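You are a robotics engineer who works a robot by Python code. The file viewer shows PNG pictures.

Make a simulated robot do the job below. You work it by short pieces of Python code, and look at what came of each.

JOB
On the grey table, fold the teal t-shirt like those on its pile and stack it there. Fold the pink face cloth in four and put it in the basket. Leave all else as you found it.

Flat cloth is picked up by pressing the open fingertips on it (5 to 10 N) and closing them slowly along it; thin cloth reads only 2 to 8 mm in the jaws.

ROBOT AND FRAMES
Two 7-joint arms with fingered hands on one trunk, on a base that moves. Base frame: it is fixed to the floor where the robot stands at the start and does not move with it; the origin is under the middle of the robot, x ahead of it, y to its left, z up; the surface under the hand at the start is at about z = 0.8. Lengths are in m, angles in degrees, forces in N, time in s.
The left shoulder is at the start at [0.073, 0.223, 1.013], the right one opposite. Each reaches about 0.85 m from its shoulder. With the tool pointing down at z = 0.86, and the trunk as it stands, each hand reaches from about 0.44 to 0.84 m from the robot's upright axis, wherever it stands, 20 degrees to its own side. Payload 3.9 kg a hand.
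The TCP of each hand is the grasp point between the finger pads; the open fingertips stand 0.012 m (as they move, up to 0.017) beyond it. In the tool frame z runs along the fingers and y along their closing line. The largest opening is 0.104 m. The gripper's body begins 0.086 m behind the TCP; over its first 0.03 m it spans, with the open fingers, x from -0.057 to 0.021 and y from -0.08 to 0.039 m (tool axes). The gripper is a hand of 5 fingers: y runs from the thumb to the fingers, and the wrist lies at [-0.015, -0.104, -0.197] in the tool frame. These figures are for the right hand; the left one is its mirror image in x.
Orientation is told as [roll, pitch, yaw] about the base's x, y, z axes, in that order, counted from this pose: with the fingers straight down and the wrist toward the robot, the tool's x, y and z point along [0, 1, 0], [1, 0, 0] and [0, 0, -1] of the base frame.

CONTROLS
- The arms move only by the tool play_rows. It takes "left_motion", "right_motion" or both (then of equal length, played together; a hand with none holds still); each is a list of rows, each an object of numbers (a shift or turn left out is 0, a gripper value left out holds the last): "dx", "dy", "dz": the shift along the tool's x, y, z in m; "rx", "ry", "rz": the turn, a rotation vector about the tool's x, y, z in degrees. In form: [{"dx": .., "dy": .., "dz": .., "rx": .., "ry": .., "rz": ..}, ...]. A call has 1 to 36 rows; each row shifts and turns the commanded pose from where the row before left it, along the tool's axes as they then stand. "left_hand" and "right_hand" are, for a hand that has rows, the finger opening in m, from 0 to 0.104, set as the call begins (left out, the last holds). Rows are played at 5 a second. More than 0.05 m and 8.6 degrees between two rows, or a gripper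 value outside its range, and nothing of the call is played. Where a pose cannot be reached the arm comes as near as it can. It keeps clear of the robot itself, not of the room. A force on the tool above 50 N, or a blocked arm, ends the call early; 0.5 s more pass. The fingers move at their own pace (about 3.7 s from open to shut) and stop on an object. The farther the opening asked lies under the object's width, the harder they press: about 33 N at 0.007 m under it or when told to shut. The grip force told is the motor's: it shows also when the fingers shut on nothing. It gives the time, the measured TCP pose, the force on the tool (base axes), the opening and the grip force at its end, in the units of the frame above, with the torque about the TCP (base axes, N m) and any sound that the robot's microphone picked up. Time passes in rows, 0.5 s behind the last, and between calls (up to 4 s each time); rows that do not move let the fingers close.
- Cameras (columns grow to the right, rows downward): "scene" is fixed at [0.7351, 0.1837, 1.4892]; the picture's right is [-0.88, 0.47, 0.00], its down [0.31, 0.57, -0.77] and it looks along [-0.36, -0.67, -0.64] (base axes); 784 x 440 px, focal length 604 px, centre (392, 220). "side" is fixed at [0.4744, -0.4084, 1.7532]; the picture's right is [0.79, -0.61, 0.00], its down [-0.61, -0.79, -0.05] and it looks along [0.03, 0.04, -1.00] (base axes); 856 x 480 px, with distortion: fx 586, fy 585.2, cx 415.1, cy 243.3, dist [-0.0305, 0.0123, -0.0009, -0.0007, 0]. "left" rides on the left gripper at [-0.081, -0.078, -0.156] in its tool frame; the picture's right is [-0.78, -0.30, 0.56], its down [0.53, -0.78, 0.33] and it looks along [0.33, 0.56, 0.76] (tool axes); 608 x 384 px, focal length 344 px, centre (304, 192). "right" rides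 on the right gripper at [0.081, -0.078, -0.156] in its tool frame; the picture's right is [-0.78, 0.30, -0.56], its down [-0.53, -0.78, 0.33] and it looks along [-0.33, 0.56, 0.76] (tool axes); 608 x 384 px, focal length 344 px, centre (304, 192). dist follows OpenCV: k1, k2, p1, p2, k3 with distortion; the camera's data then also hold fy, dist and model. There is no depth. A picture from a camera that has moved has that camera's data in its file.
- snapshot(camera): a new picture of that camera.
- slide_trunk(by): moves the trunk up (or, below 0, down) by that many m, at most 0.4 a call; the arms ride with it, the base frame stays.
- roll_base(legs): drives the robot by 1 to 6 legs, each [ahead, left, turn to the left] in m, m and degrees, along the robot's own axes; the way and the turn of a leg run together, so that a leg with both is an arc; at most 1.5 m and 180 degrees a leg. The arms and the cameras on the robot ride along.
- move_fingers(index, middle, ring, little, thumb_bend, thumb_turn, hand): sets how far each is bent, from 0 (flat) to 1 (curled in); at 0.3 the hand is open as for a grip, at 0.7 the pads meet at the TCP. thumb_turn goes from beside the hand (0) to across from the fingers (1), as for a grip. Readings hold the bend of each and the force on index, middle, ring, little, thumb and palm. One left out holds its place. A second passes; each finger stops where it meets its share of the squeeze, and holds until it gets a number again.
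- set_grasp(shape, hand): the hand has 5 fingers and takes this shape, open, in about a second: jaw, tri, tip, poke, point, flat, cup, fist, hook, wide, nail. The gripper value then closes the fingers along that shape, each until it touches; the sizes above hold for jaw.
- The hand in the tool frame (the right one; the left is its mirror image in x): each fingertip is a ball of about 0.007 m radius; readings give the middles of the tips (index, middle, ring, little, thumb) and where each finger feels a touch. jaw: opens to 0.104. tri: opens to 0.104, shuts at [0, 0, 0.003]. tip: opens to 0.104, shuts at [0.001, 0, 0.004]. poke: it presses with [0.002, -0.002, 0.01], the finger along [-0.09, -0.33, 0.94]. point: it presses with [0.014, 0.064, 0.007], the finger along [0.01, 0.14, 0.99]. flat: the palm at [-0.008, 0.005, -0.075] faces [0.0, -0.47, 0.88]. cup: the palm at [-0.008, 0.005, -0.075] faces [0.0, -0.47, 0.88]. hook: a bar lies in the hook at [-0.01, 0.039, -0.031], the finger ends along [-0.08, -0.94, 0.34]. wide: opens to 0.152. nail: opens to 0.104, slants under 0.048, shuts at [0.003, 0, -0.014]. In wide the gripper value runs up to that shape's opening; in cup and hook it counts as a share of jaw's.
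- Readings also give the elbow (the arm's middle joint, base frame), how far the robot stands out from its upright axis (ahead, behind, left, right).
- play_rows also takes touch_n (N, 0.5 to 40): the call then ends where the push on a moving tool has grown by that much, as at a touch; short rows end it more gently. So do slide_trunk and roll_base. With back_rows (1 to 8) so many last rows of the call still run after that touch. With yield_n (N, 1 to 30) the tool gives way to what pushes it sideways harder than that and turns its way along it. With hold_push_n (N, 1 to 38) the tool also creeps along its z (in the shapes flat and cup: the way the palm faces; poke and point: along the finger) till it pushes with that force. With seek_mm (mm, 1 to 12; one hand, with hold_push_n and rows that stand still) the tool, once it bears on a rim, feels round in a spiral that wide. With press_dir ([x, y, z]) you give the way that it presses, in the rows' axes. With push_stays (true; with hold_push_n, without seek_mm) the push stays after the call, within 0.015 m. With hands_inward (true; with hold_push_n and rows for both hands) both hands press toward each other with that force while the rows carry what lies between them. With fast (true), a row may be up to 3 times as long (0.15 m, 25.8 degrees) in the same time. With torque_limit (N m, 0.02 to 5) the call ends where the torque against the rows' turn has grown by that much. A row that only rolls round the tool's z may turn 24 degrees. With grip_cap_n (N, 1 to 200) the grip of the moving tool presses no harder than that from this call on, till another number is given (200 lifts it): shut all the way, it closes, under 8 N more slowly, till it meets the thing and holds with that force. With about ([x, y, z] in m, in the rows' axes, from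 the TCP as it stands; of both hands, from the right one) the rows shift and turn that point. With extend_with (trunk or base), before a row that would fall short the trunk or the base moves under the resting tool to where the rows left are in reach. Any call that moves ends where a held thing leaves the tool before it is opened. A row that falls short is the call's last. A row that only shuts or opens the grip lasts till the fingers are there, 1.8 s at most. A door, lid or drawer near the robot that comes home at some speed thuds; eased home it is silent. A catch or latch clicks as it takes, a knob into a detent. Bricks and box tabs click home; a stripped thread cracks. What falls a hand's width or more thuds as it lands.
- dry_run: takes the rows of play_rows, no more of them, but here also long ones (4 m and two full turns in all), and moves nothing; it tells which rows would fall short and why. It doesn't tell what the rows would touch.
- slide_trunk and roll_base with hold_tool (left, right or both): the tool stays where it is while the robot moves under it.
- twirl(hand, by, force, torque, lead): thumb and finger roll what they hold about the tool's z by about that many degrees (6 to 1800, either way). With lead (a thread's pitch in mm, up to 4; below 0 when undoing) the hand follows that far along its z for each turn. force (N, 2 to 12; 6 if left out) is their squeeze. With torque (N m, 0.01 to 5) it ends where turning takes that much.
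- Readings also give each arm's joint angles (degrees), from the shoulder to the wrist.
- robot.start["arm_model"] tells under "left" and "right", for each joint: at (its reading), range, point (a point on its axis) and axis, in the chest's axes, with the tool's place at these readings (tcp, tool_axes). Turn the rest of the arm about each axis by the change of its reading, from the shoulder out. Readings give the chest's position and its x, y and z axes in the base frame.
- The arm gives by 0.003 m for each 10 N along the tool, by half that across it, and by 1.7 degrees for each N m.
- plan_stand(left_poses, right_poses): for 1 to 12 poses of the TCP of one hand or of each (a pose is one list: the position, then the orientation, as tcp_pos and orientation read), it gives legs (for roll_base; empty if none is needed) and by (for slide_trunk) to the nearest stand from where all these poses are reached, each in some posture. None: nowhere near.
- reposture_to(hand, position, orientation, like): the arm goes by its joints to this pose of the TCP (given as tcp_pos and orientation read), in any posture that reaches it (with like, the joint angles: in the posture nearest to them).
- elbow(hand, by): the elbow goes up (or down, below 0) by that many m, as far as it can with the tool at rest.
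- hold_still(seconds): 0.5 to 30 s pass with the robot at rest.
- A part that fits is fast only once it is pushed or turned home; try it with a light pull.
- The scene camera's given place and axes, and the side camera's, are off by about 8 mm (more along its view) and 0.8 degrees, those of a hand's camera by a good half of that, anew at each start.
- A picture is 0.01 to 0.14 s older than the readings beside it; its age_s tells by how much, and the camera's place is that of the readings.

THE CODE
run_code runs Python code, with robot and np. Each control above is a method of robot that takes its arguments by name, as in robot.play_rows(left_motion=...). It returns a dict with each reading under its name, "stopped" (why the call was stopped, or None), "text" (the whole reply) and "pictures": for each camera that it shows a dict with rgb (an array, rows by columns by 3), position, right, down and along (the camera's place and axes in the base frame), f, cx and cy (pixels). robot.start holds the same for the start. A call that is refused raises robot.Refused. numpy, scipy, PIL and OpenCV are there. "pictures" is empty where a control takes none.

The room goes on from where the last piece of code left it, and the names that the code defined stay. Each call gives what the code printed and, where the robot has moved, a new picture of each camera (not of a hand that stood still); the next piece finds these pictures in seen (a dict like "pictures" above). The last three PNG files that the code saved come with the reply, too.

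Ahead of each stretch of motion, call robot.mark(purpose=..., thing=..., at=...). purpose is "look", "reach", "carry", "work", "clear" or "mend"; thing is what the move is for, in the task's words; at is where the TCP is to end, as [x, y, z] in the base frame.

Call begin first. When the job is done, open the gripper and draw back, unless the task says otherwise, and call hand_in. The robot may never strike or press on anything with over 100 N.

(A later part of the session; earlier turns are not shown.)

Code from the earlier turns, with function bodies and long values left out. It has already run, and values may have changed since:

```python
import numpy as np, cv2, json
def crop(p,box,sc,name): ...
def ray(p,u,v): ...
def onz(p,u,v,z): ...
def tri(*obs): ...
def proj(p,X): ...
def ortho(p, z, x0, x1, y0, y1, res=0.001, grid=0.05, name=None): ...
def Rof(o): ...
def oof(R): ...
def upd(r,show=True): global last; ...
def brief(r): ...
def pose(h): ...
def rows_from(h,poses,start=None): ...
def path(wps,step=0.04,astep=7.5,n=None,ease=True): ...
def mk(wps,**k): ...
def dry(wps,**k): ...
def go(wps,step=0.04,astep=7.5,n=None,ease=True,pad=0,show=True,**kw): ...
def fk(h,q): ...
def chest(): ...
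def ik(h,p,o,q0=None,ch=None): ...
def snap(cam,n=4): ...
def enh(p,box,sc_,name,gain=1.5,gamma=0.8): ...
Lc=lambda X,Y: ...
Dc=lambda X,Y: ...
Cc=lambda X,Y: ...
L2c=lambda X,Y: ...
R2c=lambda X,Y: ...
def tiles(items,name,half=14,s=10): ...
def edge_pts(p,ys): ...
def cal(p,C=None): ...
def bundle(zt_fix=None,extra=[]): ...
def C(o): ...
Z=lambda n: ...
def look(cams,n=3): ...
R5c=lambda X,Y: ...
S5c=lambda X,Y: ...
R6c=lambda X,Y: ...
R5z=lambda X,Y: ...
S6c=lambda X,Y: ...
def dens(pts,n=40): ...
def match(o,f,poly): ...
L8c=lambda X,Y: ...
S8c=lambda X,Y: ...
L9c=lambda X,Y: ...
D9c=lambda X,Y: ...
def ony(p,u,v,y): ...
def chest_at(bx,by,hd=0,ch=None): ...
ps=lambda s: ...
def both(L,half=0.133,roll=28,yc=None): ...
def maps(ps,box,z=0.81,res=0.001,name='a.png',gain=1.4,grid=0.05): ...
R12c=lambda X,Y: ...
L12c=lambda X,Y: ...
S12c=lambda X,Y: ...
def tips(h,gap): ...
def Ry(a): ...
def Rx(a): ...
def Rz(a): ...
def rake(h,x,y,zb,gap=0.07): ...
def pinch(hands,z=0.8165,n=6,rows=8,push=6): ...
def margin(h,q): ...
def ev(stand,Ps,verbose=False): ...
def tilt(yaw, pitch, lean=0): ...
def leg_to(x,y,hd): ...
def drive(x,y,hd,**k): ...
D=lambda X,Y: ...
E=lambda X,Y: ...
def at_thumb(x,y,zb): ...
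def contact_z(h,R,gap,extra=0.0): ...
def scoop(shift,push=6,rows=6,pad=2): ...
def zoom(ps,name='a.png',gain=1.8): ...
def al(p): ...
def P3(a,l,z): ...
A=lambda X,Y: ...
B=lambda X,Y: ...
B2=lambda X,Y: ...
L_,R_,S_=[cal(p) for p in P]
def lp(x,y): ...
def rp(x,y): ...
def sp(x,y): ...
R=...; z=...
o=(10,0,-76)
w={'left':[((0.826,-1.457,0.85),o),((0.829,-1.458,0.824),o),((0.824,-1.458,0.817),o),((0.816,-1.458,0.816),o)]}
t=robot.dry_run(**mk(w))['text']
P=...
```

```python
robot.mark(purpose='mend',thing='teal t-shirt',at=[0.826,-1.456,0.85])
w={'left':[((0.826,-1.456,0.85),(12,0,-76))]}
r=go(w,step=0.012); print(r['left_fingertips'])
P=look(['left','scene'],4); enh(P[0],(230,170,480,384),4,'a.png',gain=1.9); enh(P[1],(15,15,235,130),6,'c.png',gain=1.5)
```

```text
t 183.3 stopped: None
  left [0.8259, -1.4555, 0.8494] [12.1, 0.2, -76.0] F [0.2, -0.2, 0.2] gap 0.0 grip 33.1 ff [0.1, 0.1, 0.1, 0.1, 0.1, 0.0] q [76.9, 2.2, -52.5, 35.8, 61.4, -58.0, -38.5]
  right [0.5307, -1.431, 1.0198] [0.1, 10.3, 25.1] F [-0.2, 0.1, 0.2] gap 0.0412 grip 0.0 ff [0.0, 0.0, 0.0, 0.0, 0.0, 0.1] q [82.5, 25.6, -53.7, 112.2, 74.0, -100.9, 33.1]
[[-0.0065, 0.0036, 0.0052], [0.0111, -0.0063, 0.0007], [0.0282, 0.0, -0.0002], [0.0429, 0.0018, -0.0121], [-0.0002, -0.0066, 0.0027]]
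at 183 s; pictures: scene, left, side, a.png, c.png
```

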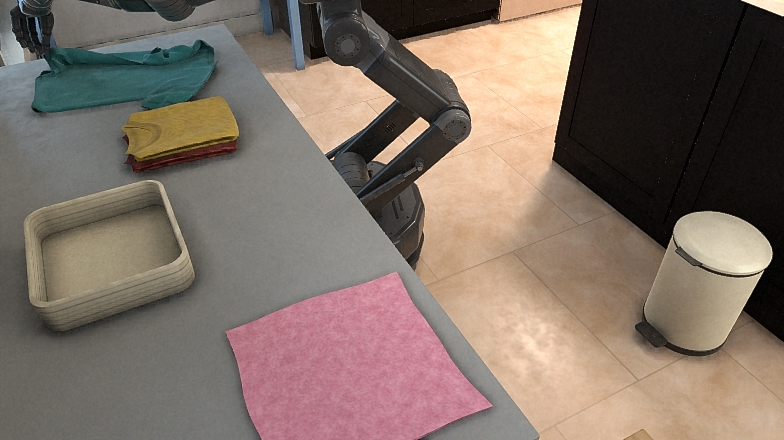

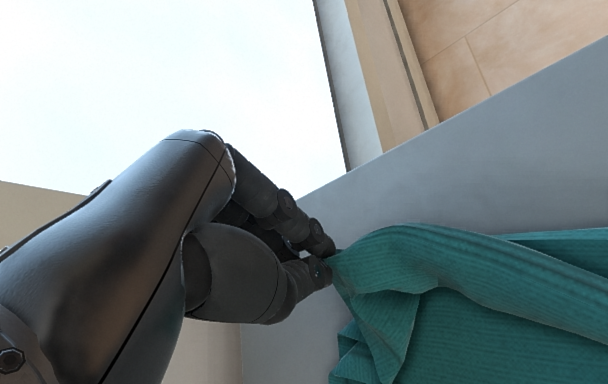

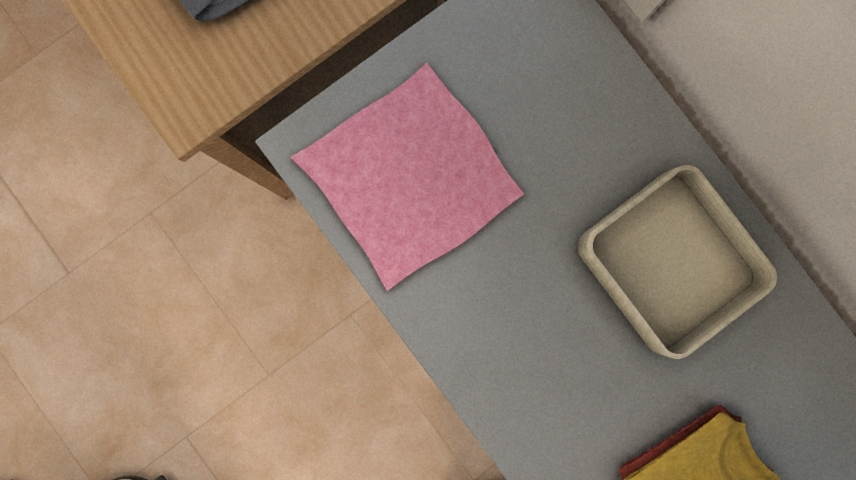

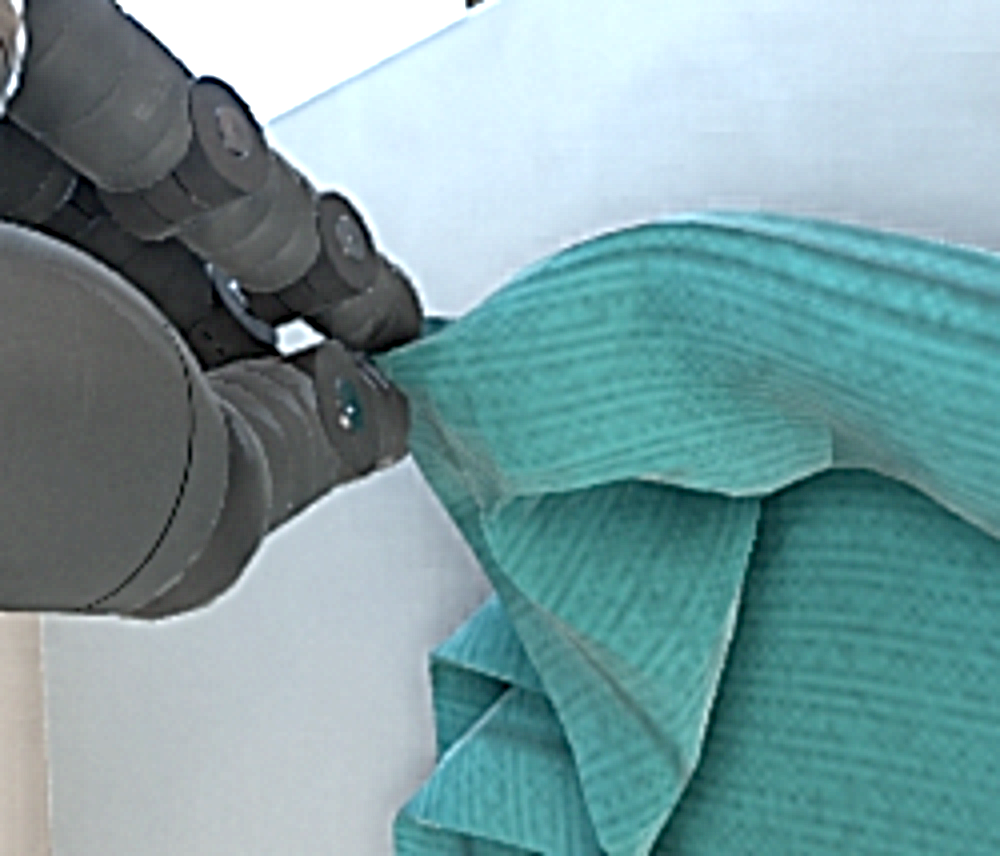

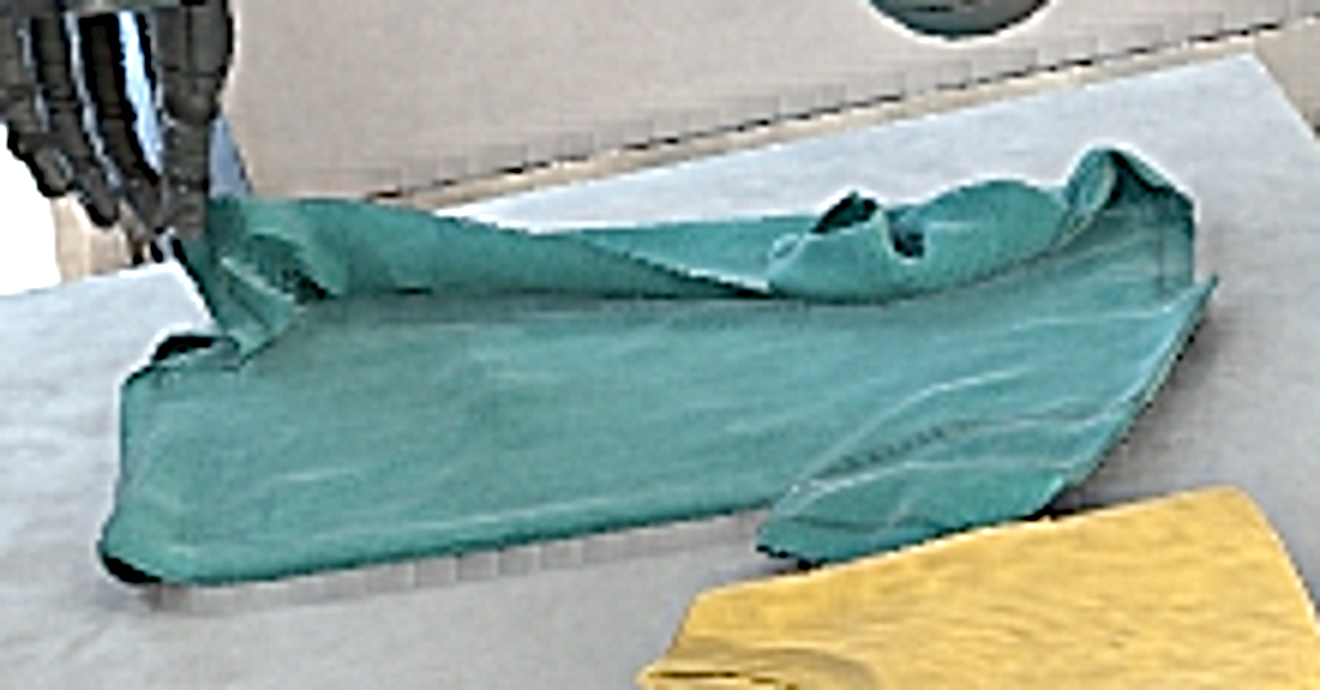

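```python
for o in [(18,0,-72),(22,0,-70),(25,-5,-68),(28,-10,-65)]:
    w={'left':[((0.84,-1.458,0.868),o),((0.85,-1.46,0.882),o)]}
    t=robot.dry_run(**mk(w))['text']; print(o,t[:150])
    if t.startswith('every'): break
if t.startswith('every'):
    robot.mark(purpose='mend',thing='teal t-shirt',at=[0.85,-1.46,0.882])
    r=go(w,step=0.012); print(r['left_fingertips'])
    P=look(['left','scene','right'],4); enh(P[0],(230,170,480,384),4,'a.png',gain=1.9); enh(P[1],(15,15,235,130),6,'c.png',gain=1.5); enh(P[2],(200,20,450,220),4,'b.png',gain=1.5)
```

```text
(18, 0, -72) every row is in reach
left fingertips at the last pose, as now bent (base frame): [[0.846, -1.465, 0.876], [0.858, -1.451, 0.885], [0.875, -1.452, 0.8
t 184.7 stopped: None
  left [0.8495, -1.4605, 0.8819] [18.0, -0.2, -71.9] F [-0.1, -0.4, -0.1] gap 0.0 grip 32.6 ff [0.0, 0.0, 0.1, 0.0, 0.0, 0.1] q [81.2, 1.2, -57.3, 34.3, 58.5, -55.0, -32.7]
  right [0.5306, -1.4311, 1.0197] [0.1, 10.3, 25.1] F [0.1, -0.1, 0.2] gap 0.0412 grip 0.1 ff [0.0, 0.0, 0.0, 0.0, 0.0, 0.0] q [82.6, 25.6, -53.7, 112.2, 74.0, -100.9, 33.1]
[[-0.0065, 0.0036, 0.0052], [0.0111, -0.0063, 0.0007], [0.0282, 0.0, -0.0002], [0.0429, 0.0018, -0.0121], [-0.0002, -0.0066, 0.0027]]
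at 186 s; pictures: scene, left, side, a.png, c.png, b.png
```

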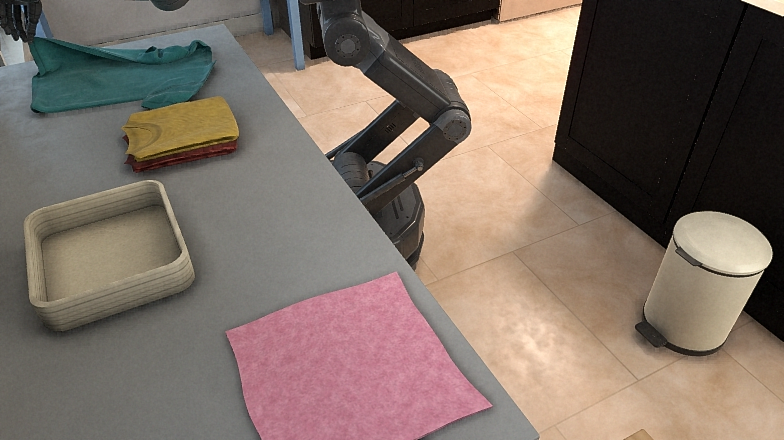

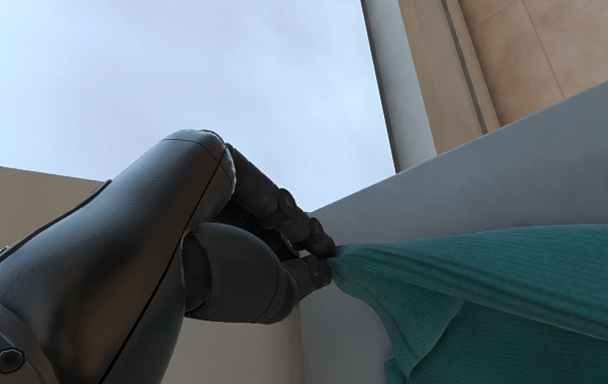

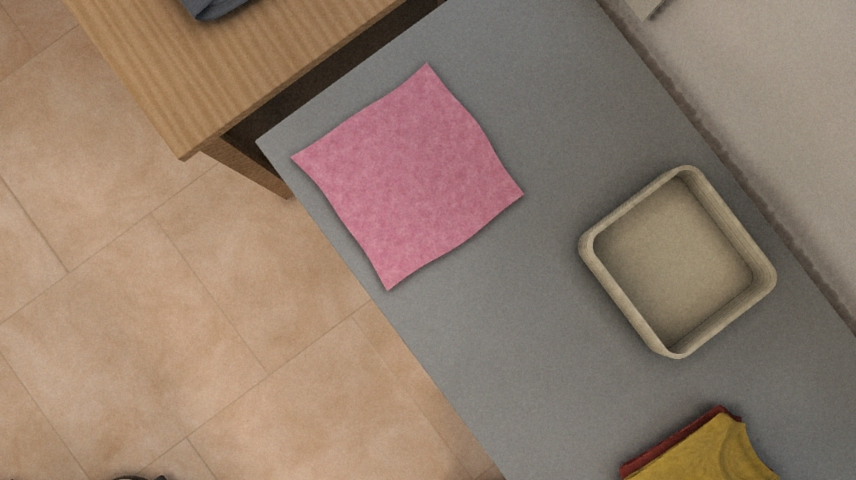

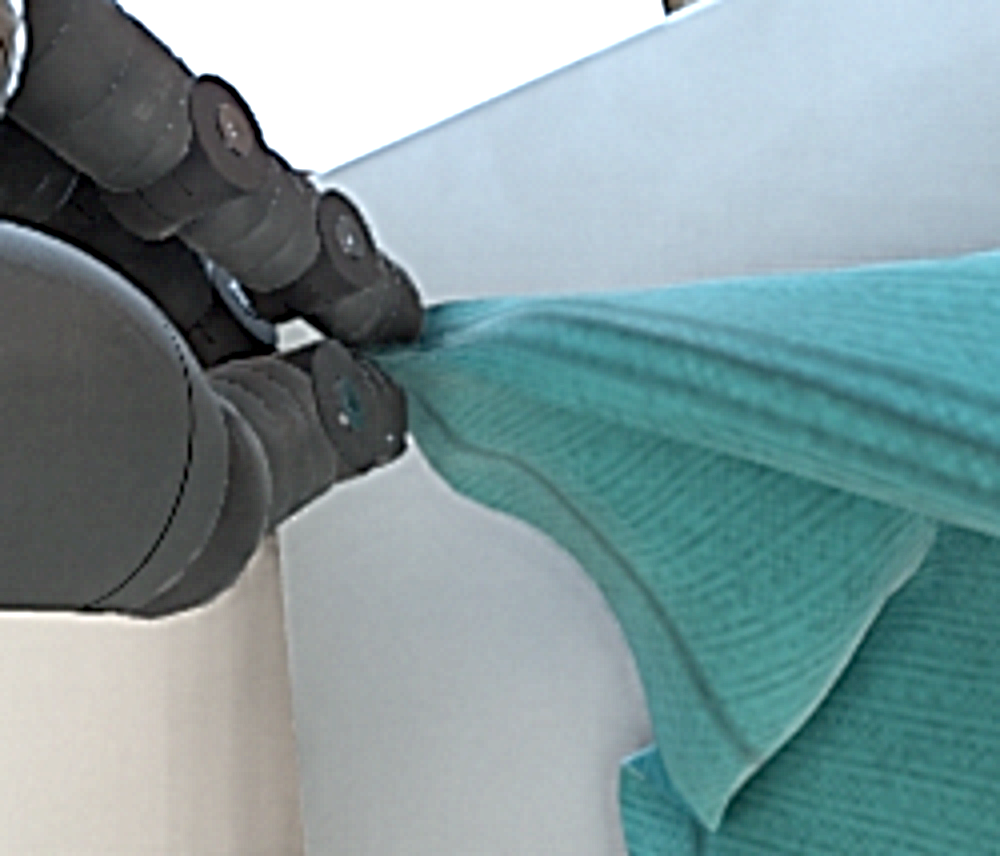

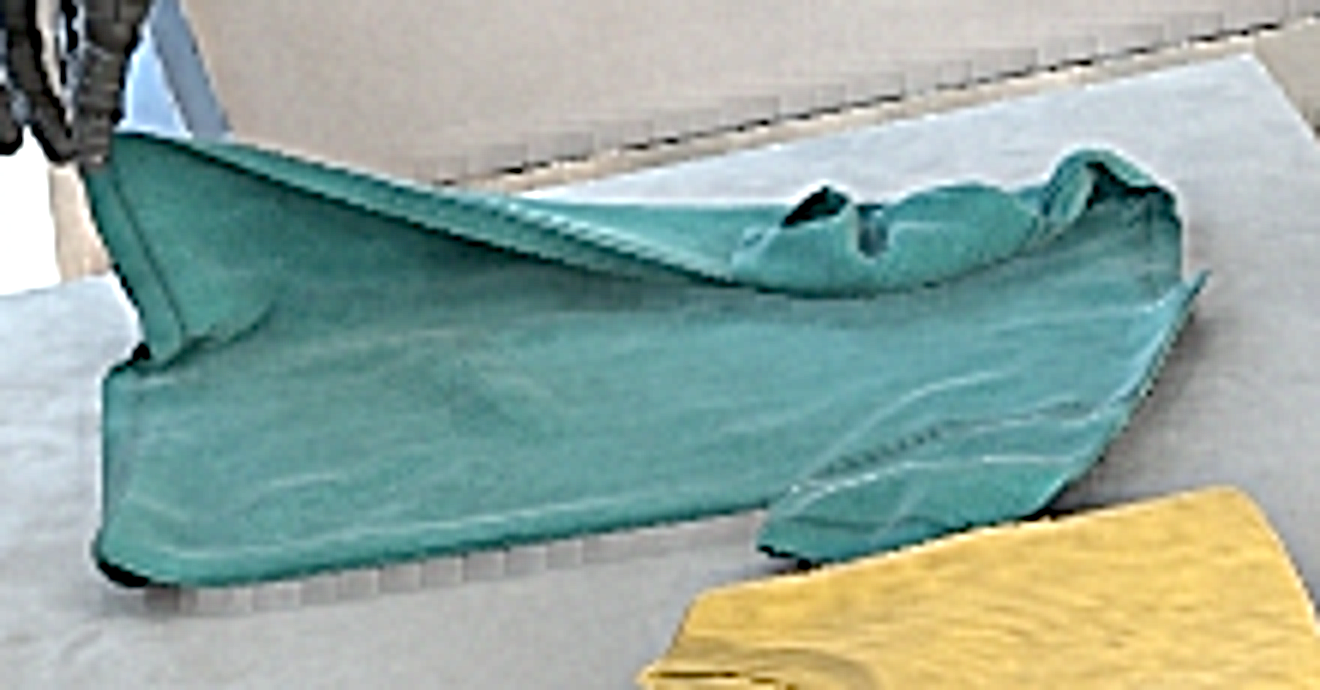

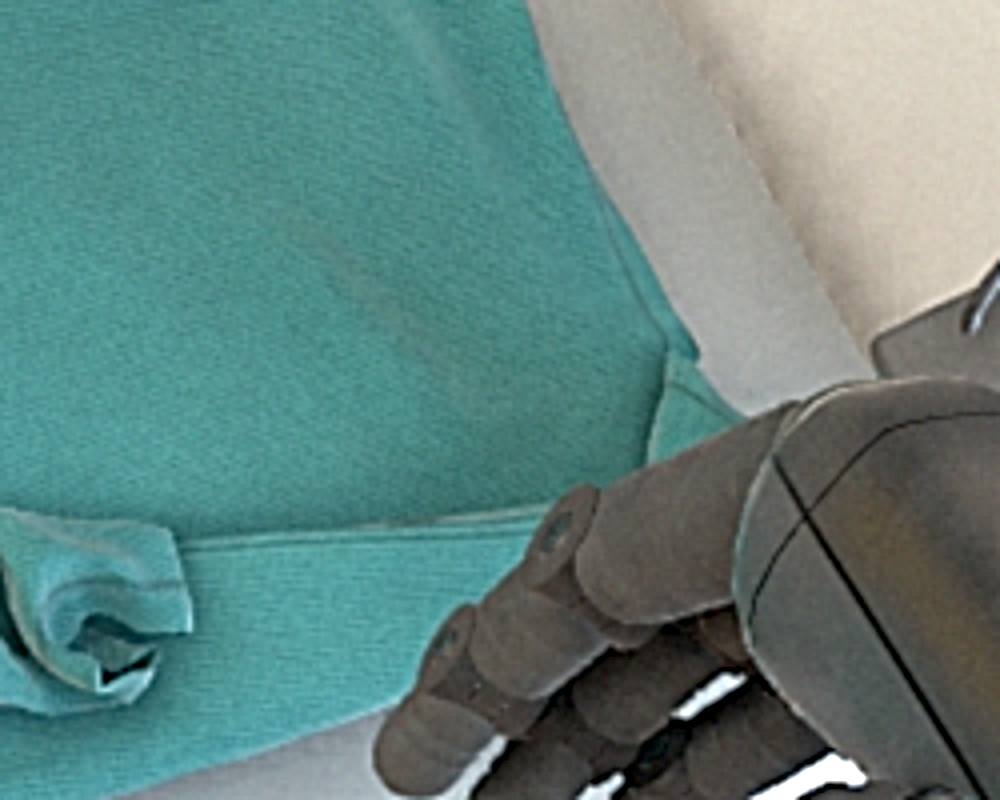

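```python
maps([P[2],P[1]],(0.38,0.95,-1.52,-1.05),z=0.807,res=0.0007,name='a.png')
maps([P[0]],(0.62,0.92,-1.52,-1.22),z=0.807,res=0.0005,name='b.png',gain=1.7)
```

```text
at 186 s; pictures: a.png, b.png
```

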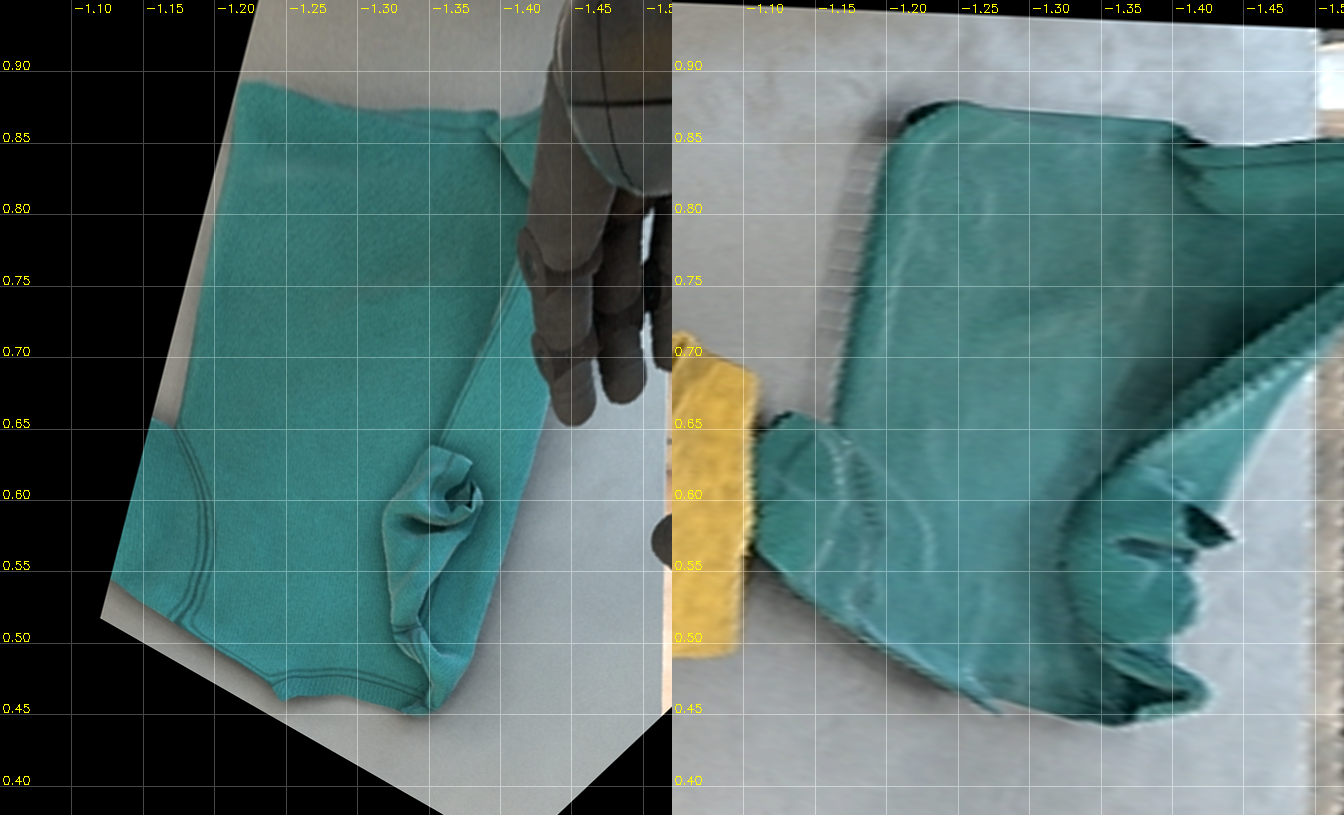

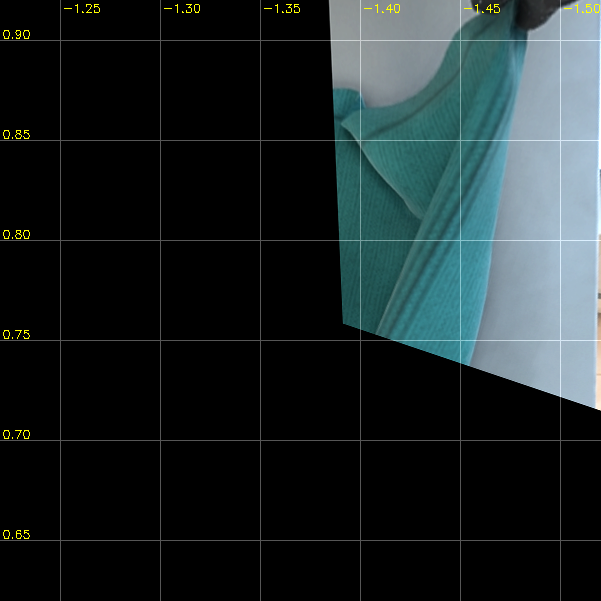

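```python
CC=np.array([0.629,-1.322]); a_=np.radians(-9.3); U=np.array([np.cos(a_),np.sin(a_)]); N=np.array([np.sin(a_),-np.cos(a_)])
print(al(pose('left')[0]),al((0.838,-1.495)))
for o in [(18,0,-72),(22,0,-70),(25,-5,-68),(28,-10,-65)]:
    w={'left':[((0.845,-1.48,0.868),o),((0.838,-1.496,0.845),o)]}
    t=robot.dry_run(**mk(w))['text']; print(o,t[:150])
    if t.startswith('every'): break
if t.startswith('every'):
    robot.mark(purpose='mend',thing='teal t-shirt',at=[0.838,-1.496,0.845])
    r=go(w,step=0.012); print(r['left_fingertips'])
    P=look(['left','scene','right'],4); enh(P[1],(15,15,235,130),6,'c.png',gain=1.5)
    maps([P[2],P[0]],(0.38,0.95,-1.54,-1.05),z=0.807,res=0.0007,name='a.png')
```

```text
(np.float64(0.23998381469051652), np.float64(0.10104587416905152)) (np.float64(0.23421030577990415), np.float64(0.13695084032777521))
(18, 0, -72) every row is in reach
left fingertips at the last pose, as now bent (base frame): [[0.835, -1.502, 0.839], [0.846, -1.486, 0.848], [0.863, -1.487, 0.8
t 192.2 stopped: None
  left [0.838, -1.496, 0.8455] [17.8, 0.0, -72.1] F [-0.1, -0.1, 0.3] gap 0.0 grip 32.8 ff [0.0, 0.0, 0.0, 0.1, 0.1, 0.1] q [82.8, -8.2, -63.4, 17.9, 66.1, -46.8, -38.0]
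  right [0.5306, -1.4314, 1.0197] [0.2, 10.3, 25.1] F [-0.2, 0.1, 0.1] gap 0.0412 grip 0.0 ff [0.0, 0.0, 0.0, 0.0, 0.0, 0.1] q [82.4, 25.7, -53.8, 112.2, 74.0, -100.8, 33.1]
[[-0.0074, 0.0052, 0.0045], [0.0111, -0.0063, 0.0007], [0.0282, 0.0, -0.0002], [0.0429, 0.0018, -0.0121], [0.0, -0.0056, 0.0034]]
at 193 s; pictures: scene, left, side, c.png, a.png
```

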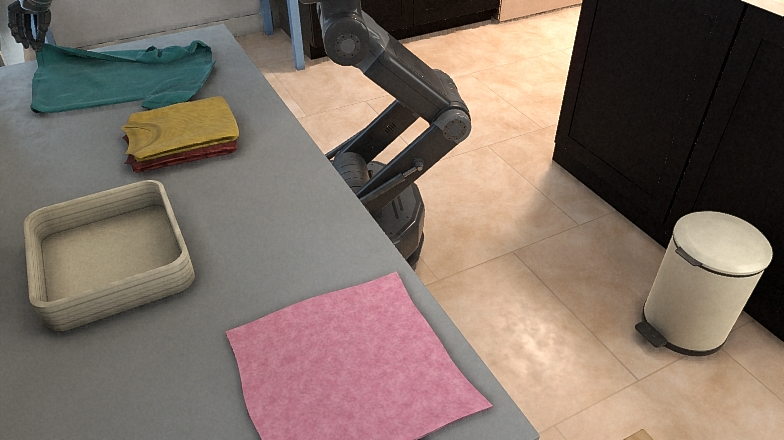

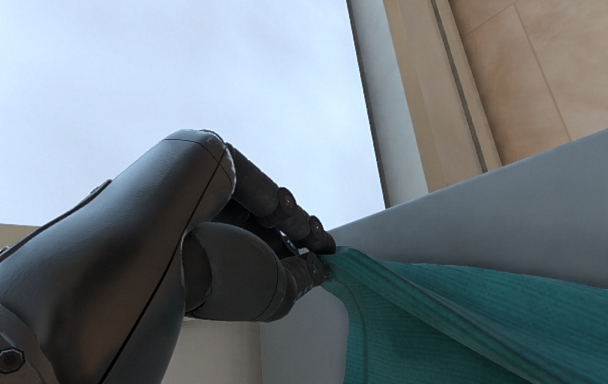

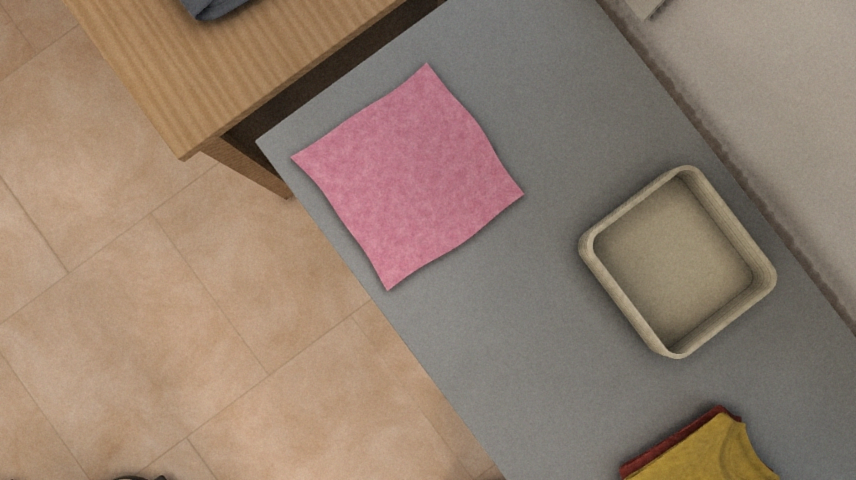

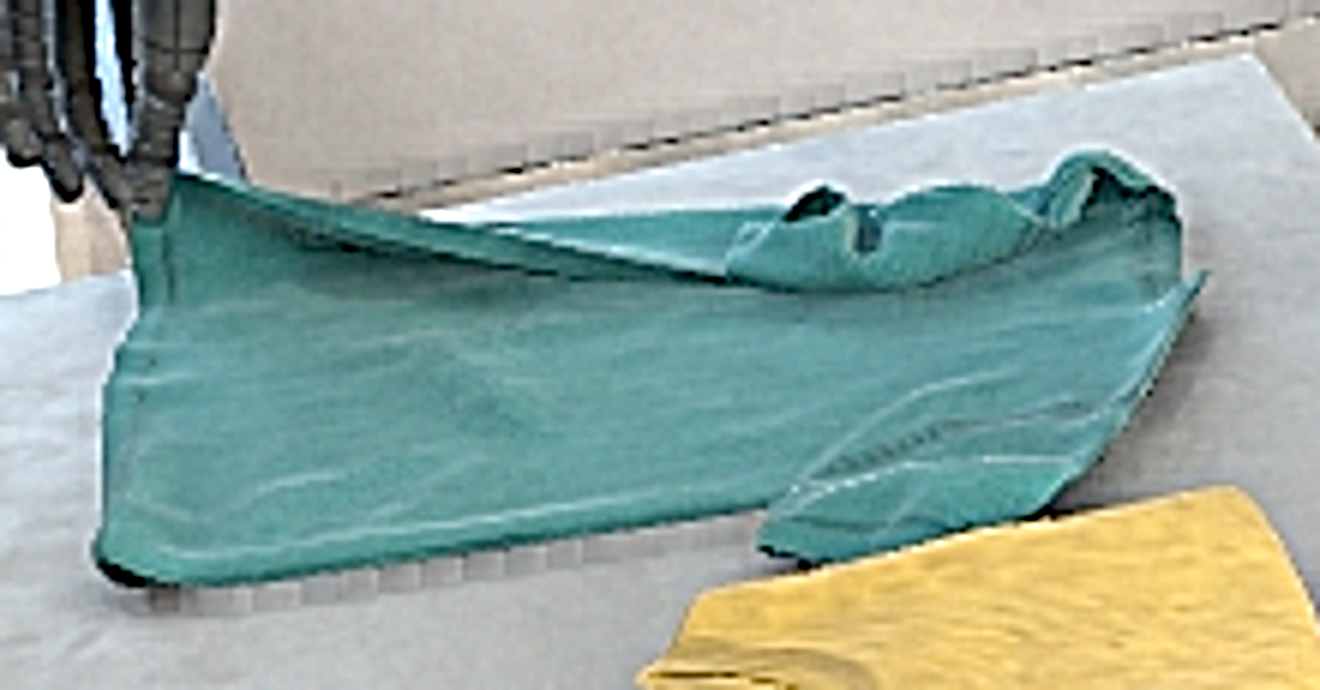

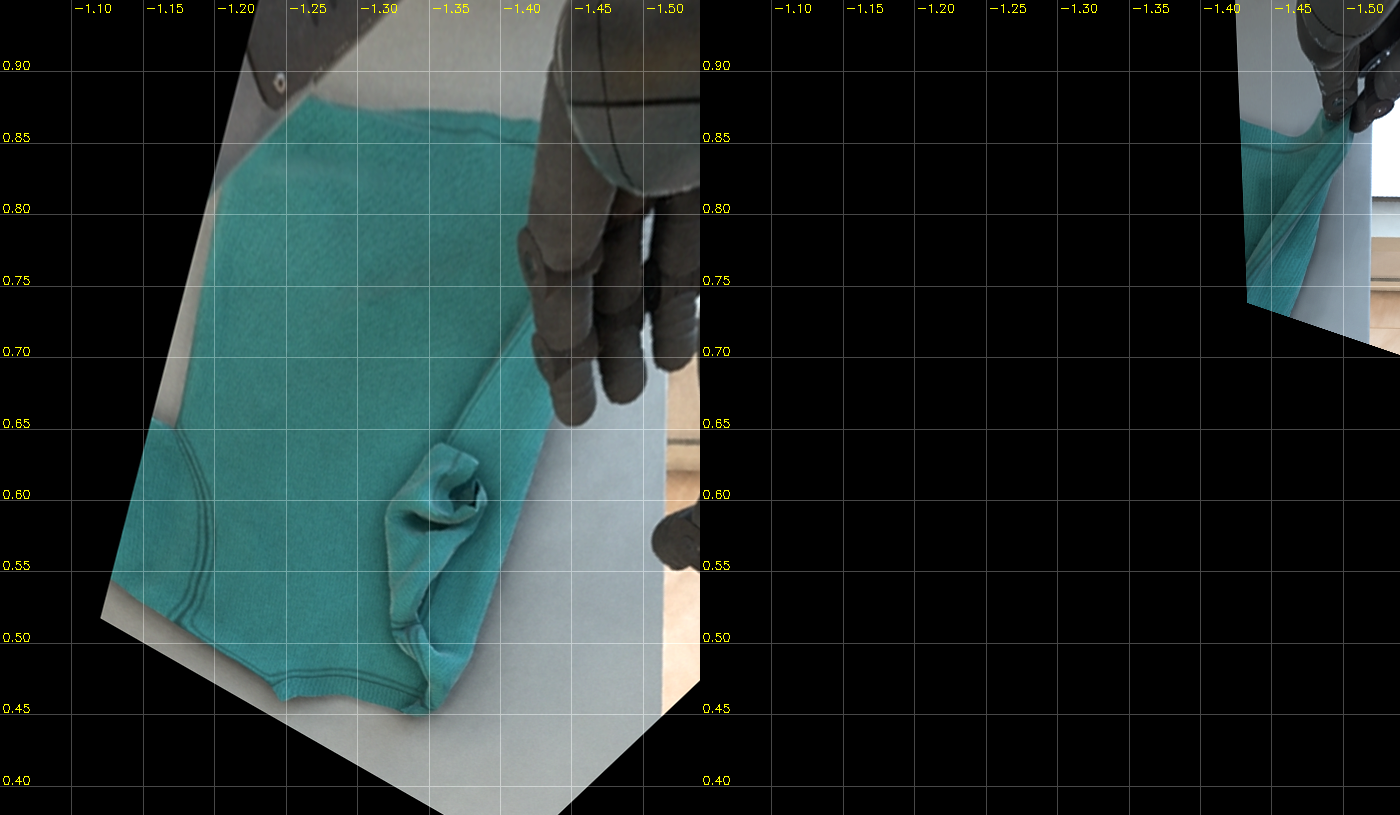

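```python
w={'left':[(P3(0.237,0.115,0.857),(17,-3,-73)),(P3(0.240,0.088,0.860),(15,-12,-75)),(P3(0.242,0.060,0.849),(13,-26,-77)),(P3(0.243,0.040,0.830),(12,-38,-78))]}
t=robot.dry_run(**mk(w))['text']; print(t[:300])
q=None
for p,o in w['left']:
    q,e,el=ik('left',p,o,q); print(q.round(0),round(e,2),el)
R=Rof(w['left'][-1][1]); print('wrist',w['left'][-1][0]+R@[0.015,-0.104,-0.197],'cam',w['left'][-1][0]+R@[-0.081,-0.078,-0.156],'thumb base',w['left'][-1][0]+R@[0,-0.08,-0.086])
if t.startswith('every'):
    robot.mark(purpose='work',thing='teal t-shirt',at=w['left'][-1][0].tolist())
    r=go(w,step=0.012,astep=5); print(r['left_fingertips'])
    P=look(['left','scene','right'],4); enh(P[1],(15,15,235,130),6,'c.png',gain=1.5)
    maps([P[2],P[0]],(0.38,0.95,-1.54,-1.05),z=0.81,res=0.0007,name='a.png')
```

```text
every row is in reach
left fingertips at the last pose, as now bent (base frame): [[0.857, -1.41, 0.829], [0.872, -1.394, 0.827], [0.888, -1.391, 0.835], [0.898, -1.38, 0.847], [0.863, -1.4, 0.829]]
[ 80.   1. -63.  32.  66. -48. -34.] 0.0 [ 0.5475 -1.1706  1.0493]
[ 75.  10. -58.  44.  72. -45. -39.] 0.0 [ 0.5553 -1.1154  1.0205]
[ 65.  15. -45.  48.  86. -39. -59.] 0.0 [ 0.5418 -1.0762  0.9753]
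[ 57.  14. -30.  43. 101. -42. -85.] 0.0 [ 0.5223 -1.0757  0.9418]
wrist [ 0.7945 -1.2081  0.9203] cam [ 0.723  -1.2821  0.889 ] thumb base [ 0.821  -1.2921  0.847 ]
t 197.5 stopped: None
  left [0.8626, -1.4001, 0.8306] [12.2, -38.2, -77.9] F [-0.4, -0.1, 0.2] gap 0.0 grip 33.2 ff [0.1, 0.1, 0.0, 0.0, 0.0, 0.1] q [58.2, 15.8, -36.2, 43.8, 107.2, -39.4, -85.3]
  right [0.5309, -1.4305, 1.0197] [0.1, 10.3, 25.1] F [-0.1, 0.5, 0.2] gap 0.0412 grip 0.0 ff [0.0, 0.0, 0.0, 0.0, 0.0, 0.1] q [82.5, 25.6, -53.7, 112.2, 74.0, -100.8, 33.1]
[[-0.0076, 0.0056, 0.005], [0.011, -0.0044, 0.0022], [0.0282, 0.0, -0.0002], [0.0429, 0.0018, -0.0121], [0.0017, -0.0008, 0.0015]]
at 198 s; pictures: scene, left, side, c.png, a.png
```

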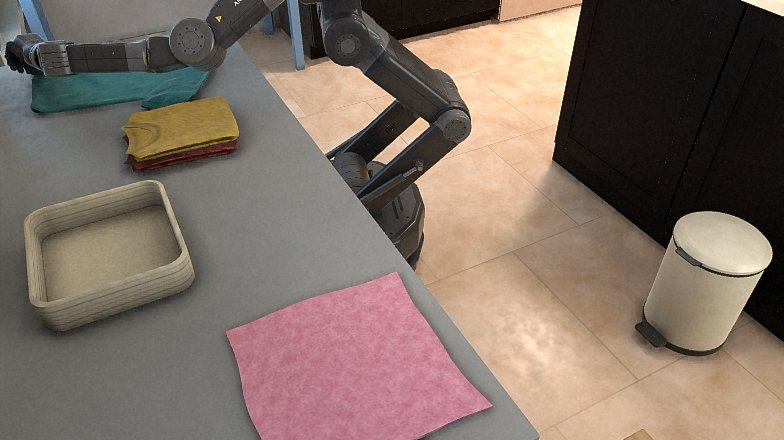

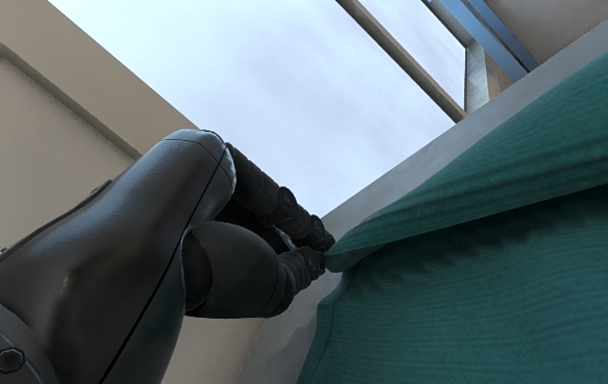

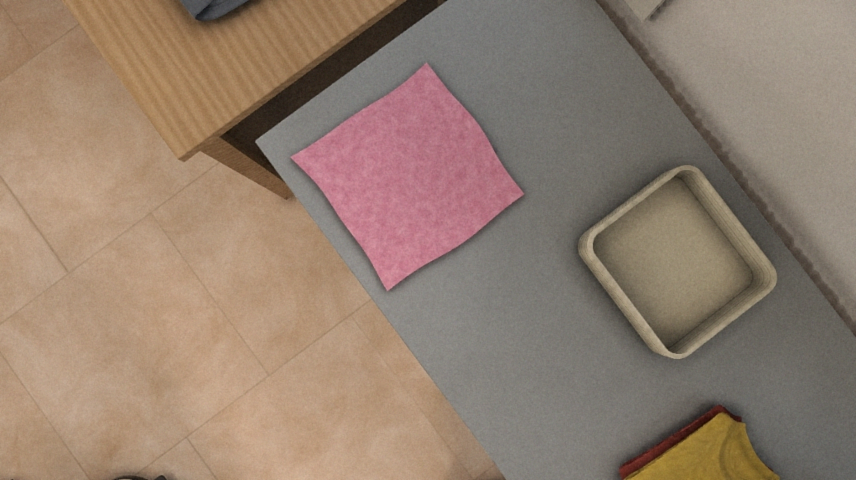

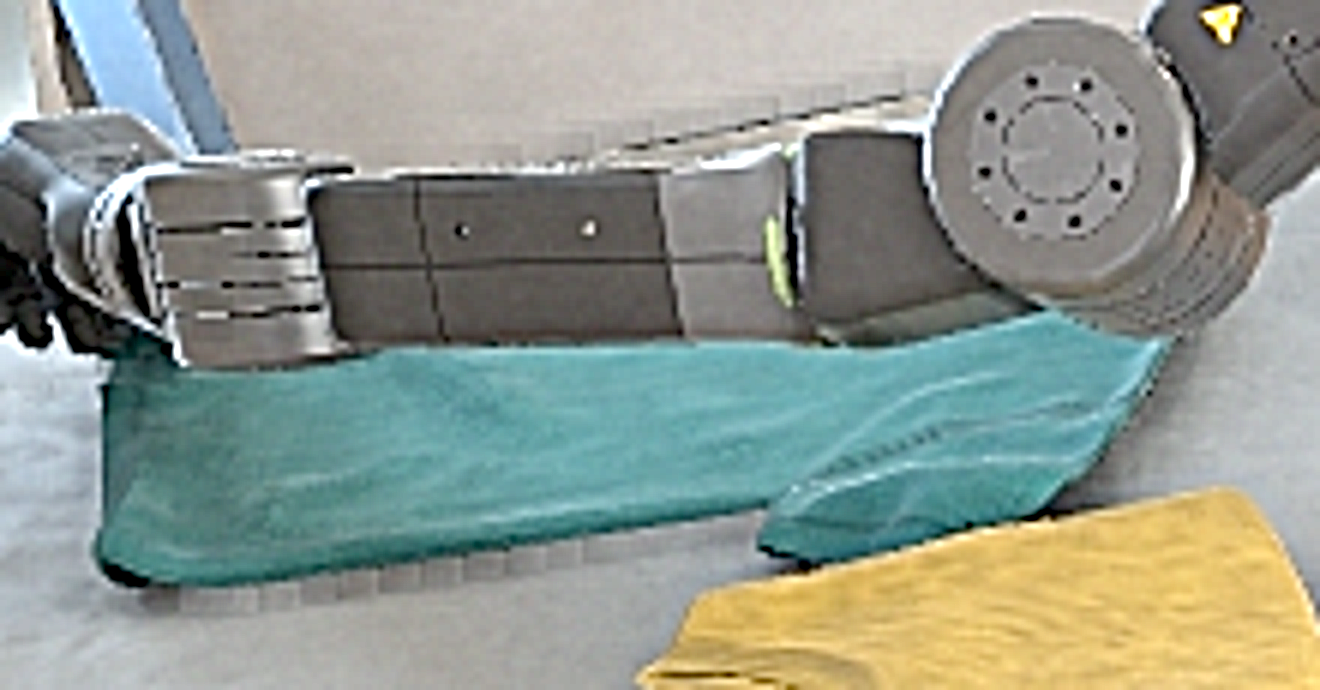

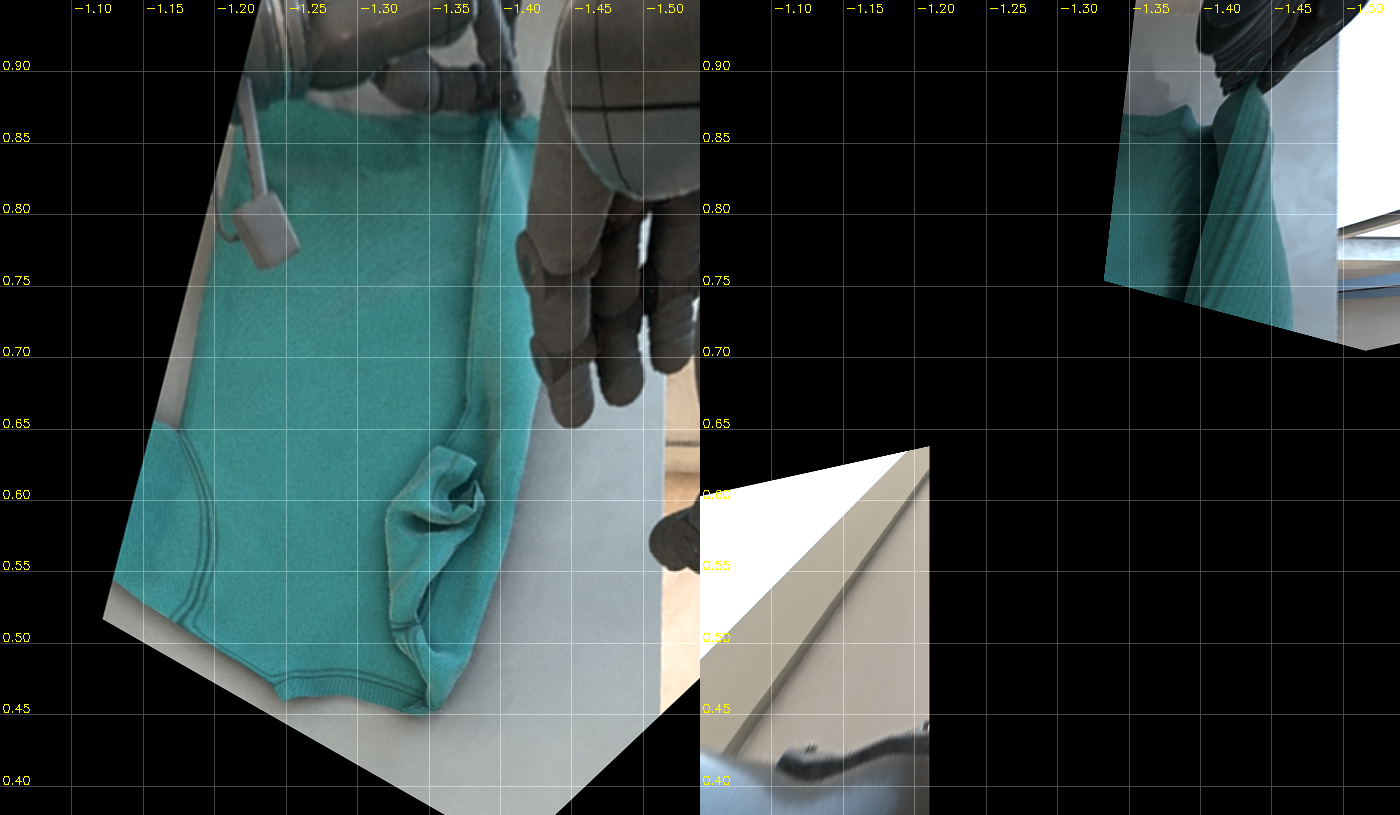

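```python
robot.mark(purpose='clear',thing='teal t-shirt',at=P3(0.243,0.015,0.865).tolist())
r=upd(robot.play_rows(left_motion=Z(2),left_hand=0.026),False)
w={'left':[(P3(0.248,0.026,0.838),(12,-36,-78)),(P3(0.245,0.015,0.868),(12,-28,-78))]}
r=go(w,step=0.015,show=False)
w={'left':[((0.76,-1.36,0.91),(6,-5,-76)),((0.64,-1.35,0.915),(0,15,-75))]}
t=robot.dry_run(**mk(w))['text']; print(t[:300])
if t.startswith('every'):
    robot.mark(purpose='mend',thing='teal t-shirt',at=[0.64,-1.35,0.915])
    r=go(w,step=0.035,left_hand=0.04)
    P=look(['left','scene','right'],6); enh(P[1],(15,15,235,130),6,'c.png',gain=1.5)
    enh(P[0],(250,100,608,384),3,'a.png',gain=1.7); enh(P[2],(30,60,330,290),4,'b.png',gain=1.5)
```

```text
every row is in reach
left fingertips at the last pose, as now bent (base frame): [[0.64, -1.369, 0.905], [0.655, -1.364, 0.906], [0.672, -1.361, 0.91], [0.687, -1.363, 0.921], [0.634, -1.329, 0.917]]
t 202.2 stopped: None
  left [0.6396, -1.3498, 0.9156] [-0.1, 15.1, -75.2] F [0.1, -0.4, 0.3] gap 0.0398 grip 0.0 ff [0.0, 0.1, 0.0, 0.1, 0.0, 0.0] q [82.6, 29.5, -70.8, 93.6, 78.2, -81.6, 4.5]
  right [0.5309, -1.4306, 1.0197] [0.1, 10.3, 25.1] F [0.3, 0.2, 0.0] gap 0.0412 grip 0.0 ff [0.1, 0.1, 0.0, 0.1, 0.0, 0.1] q [82.5, 25.6, -53.7, 112.1, 74.0, -100.9, 33.0]
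at 202 s; pictures: scene, left, side, c.png, a.png, b.png
```

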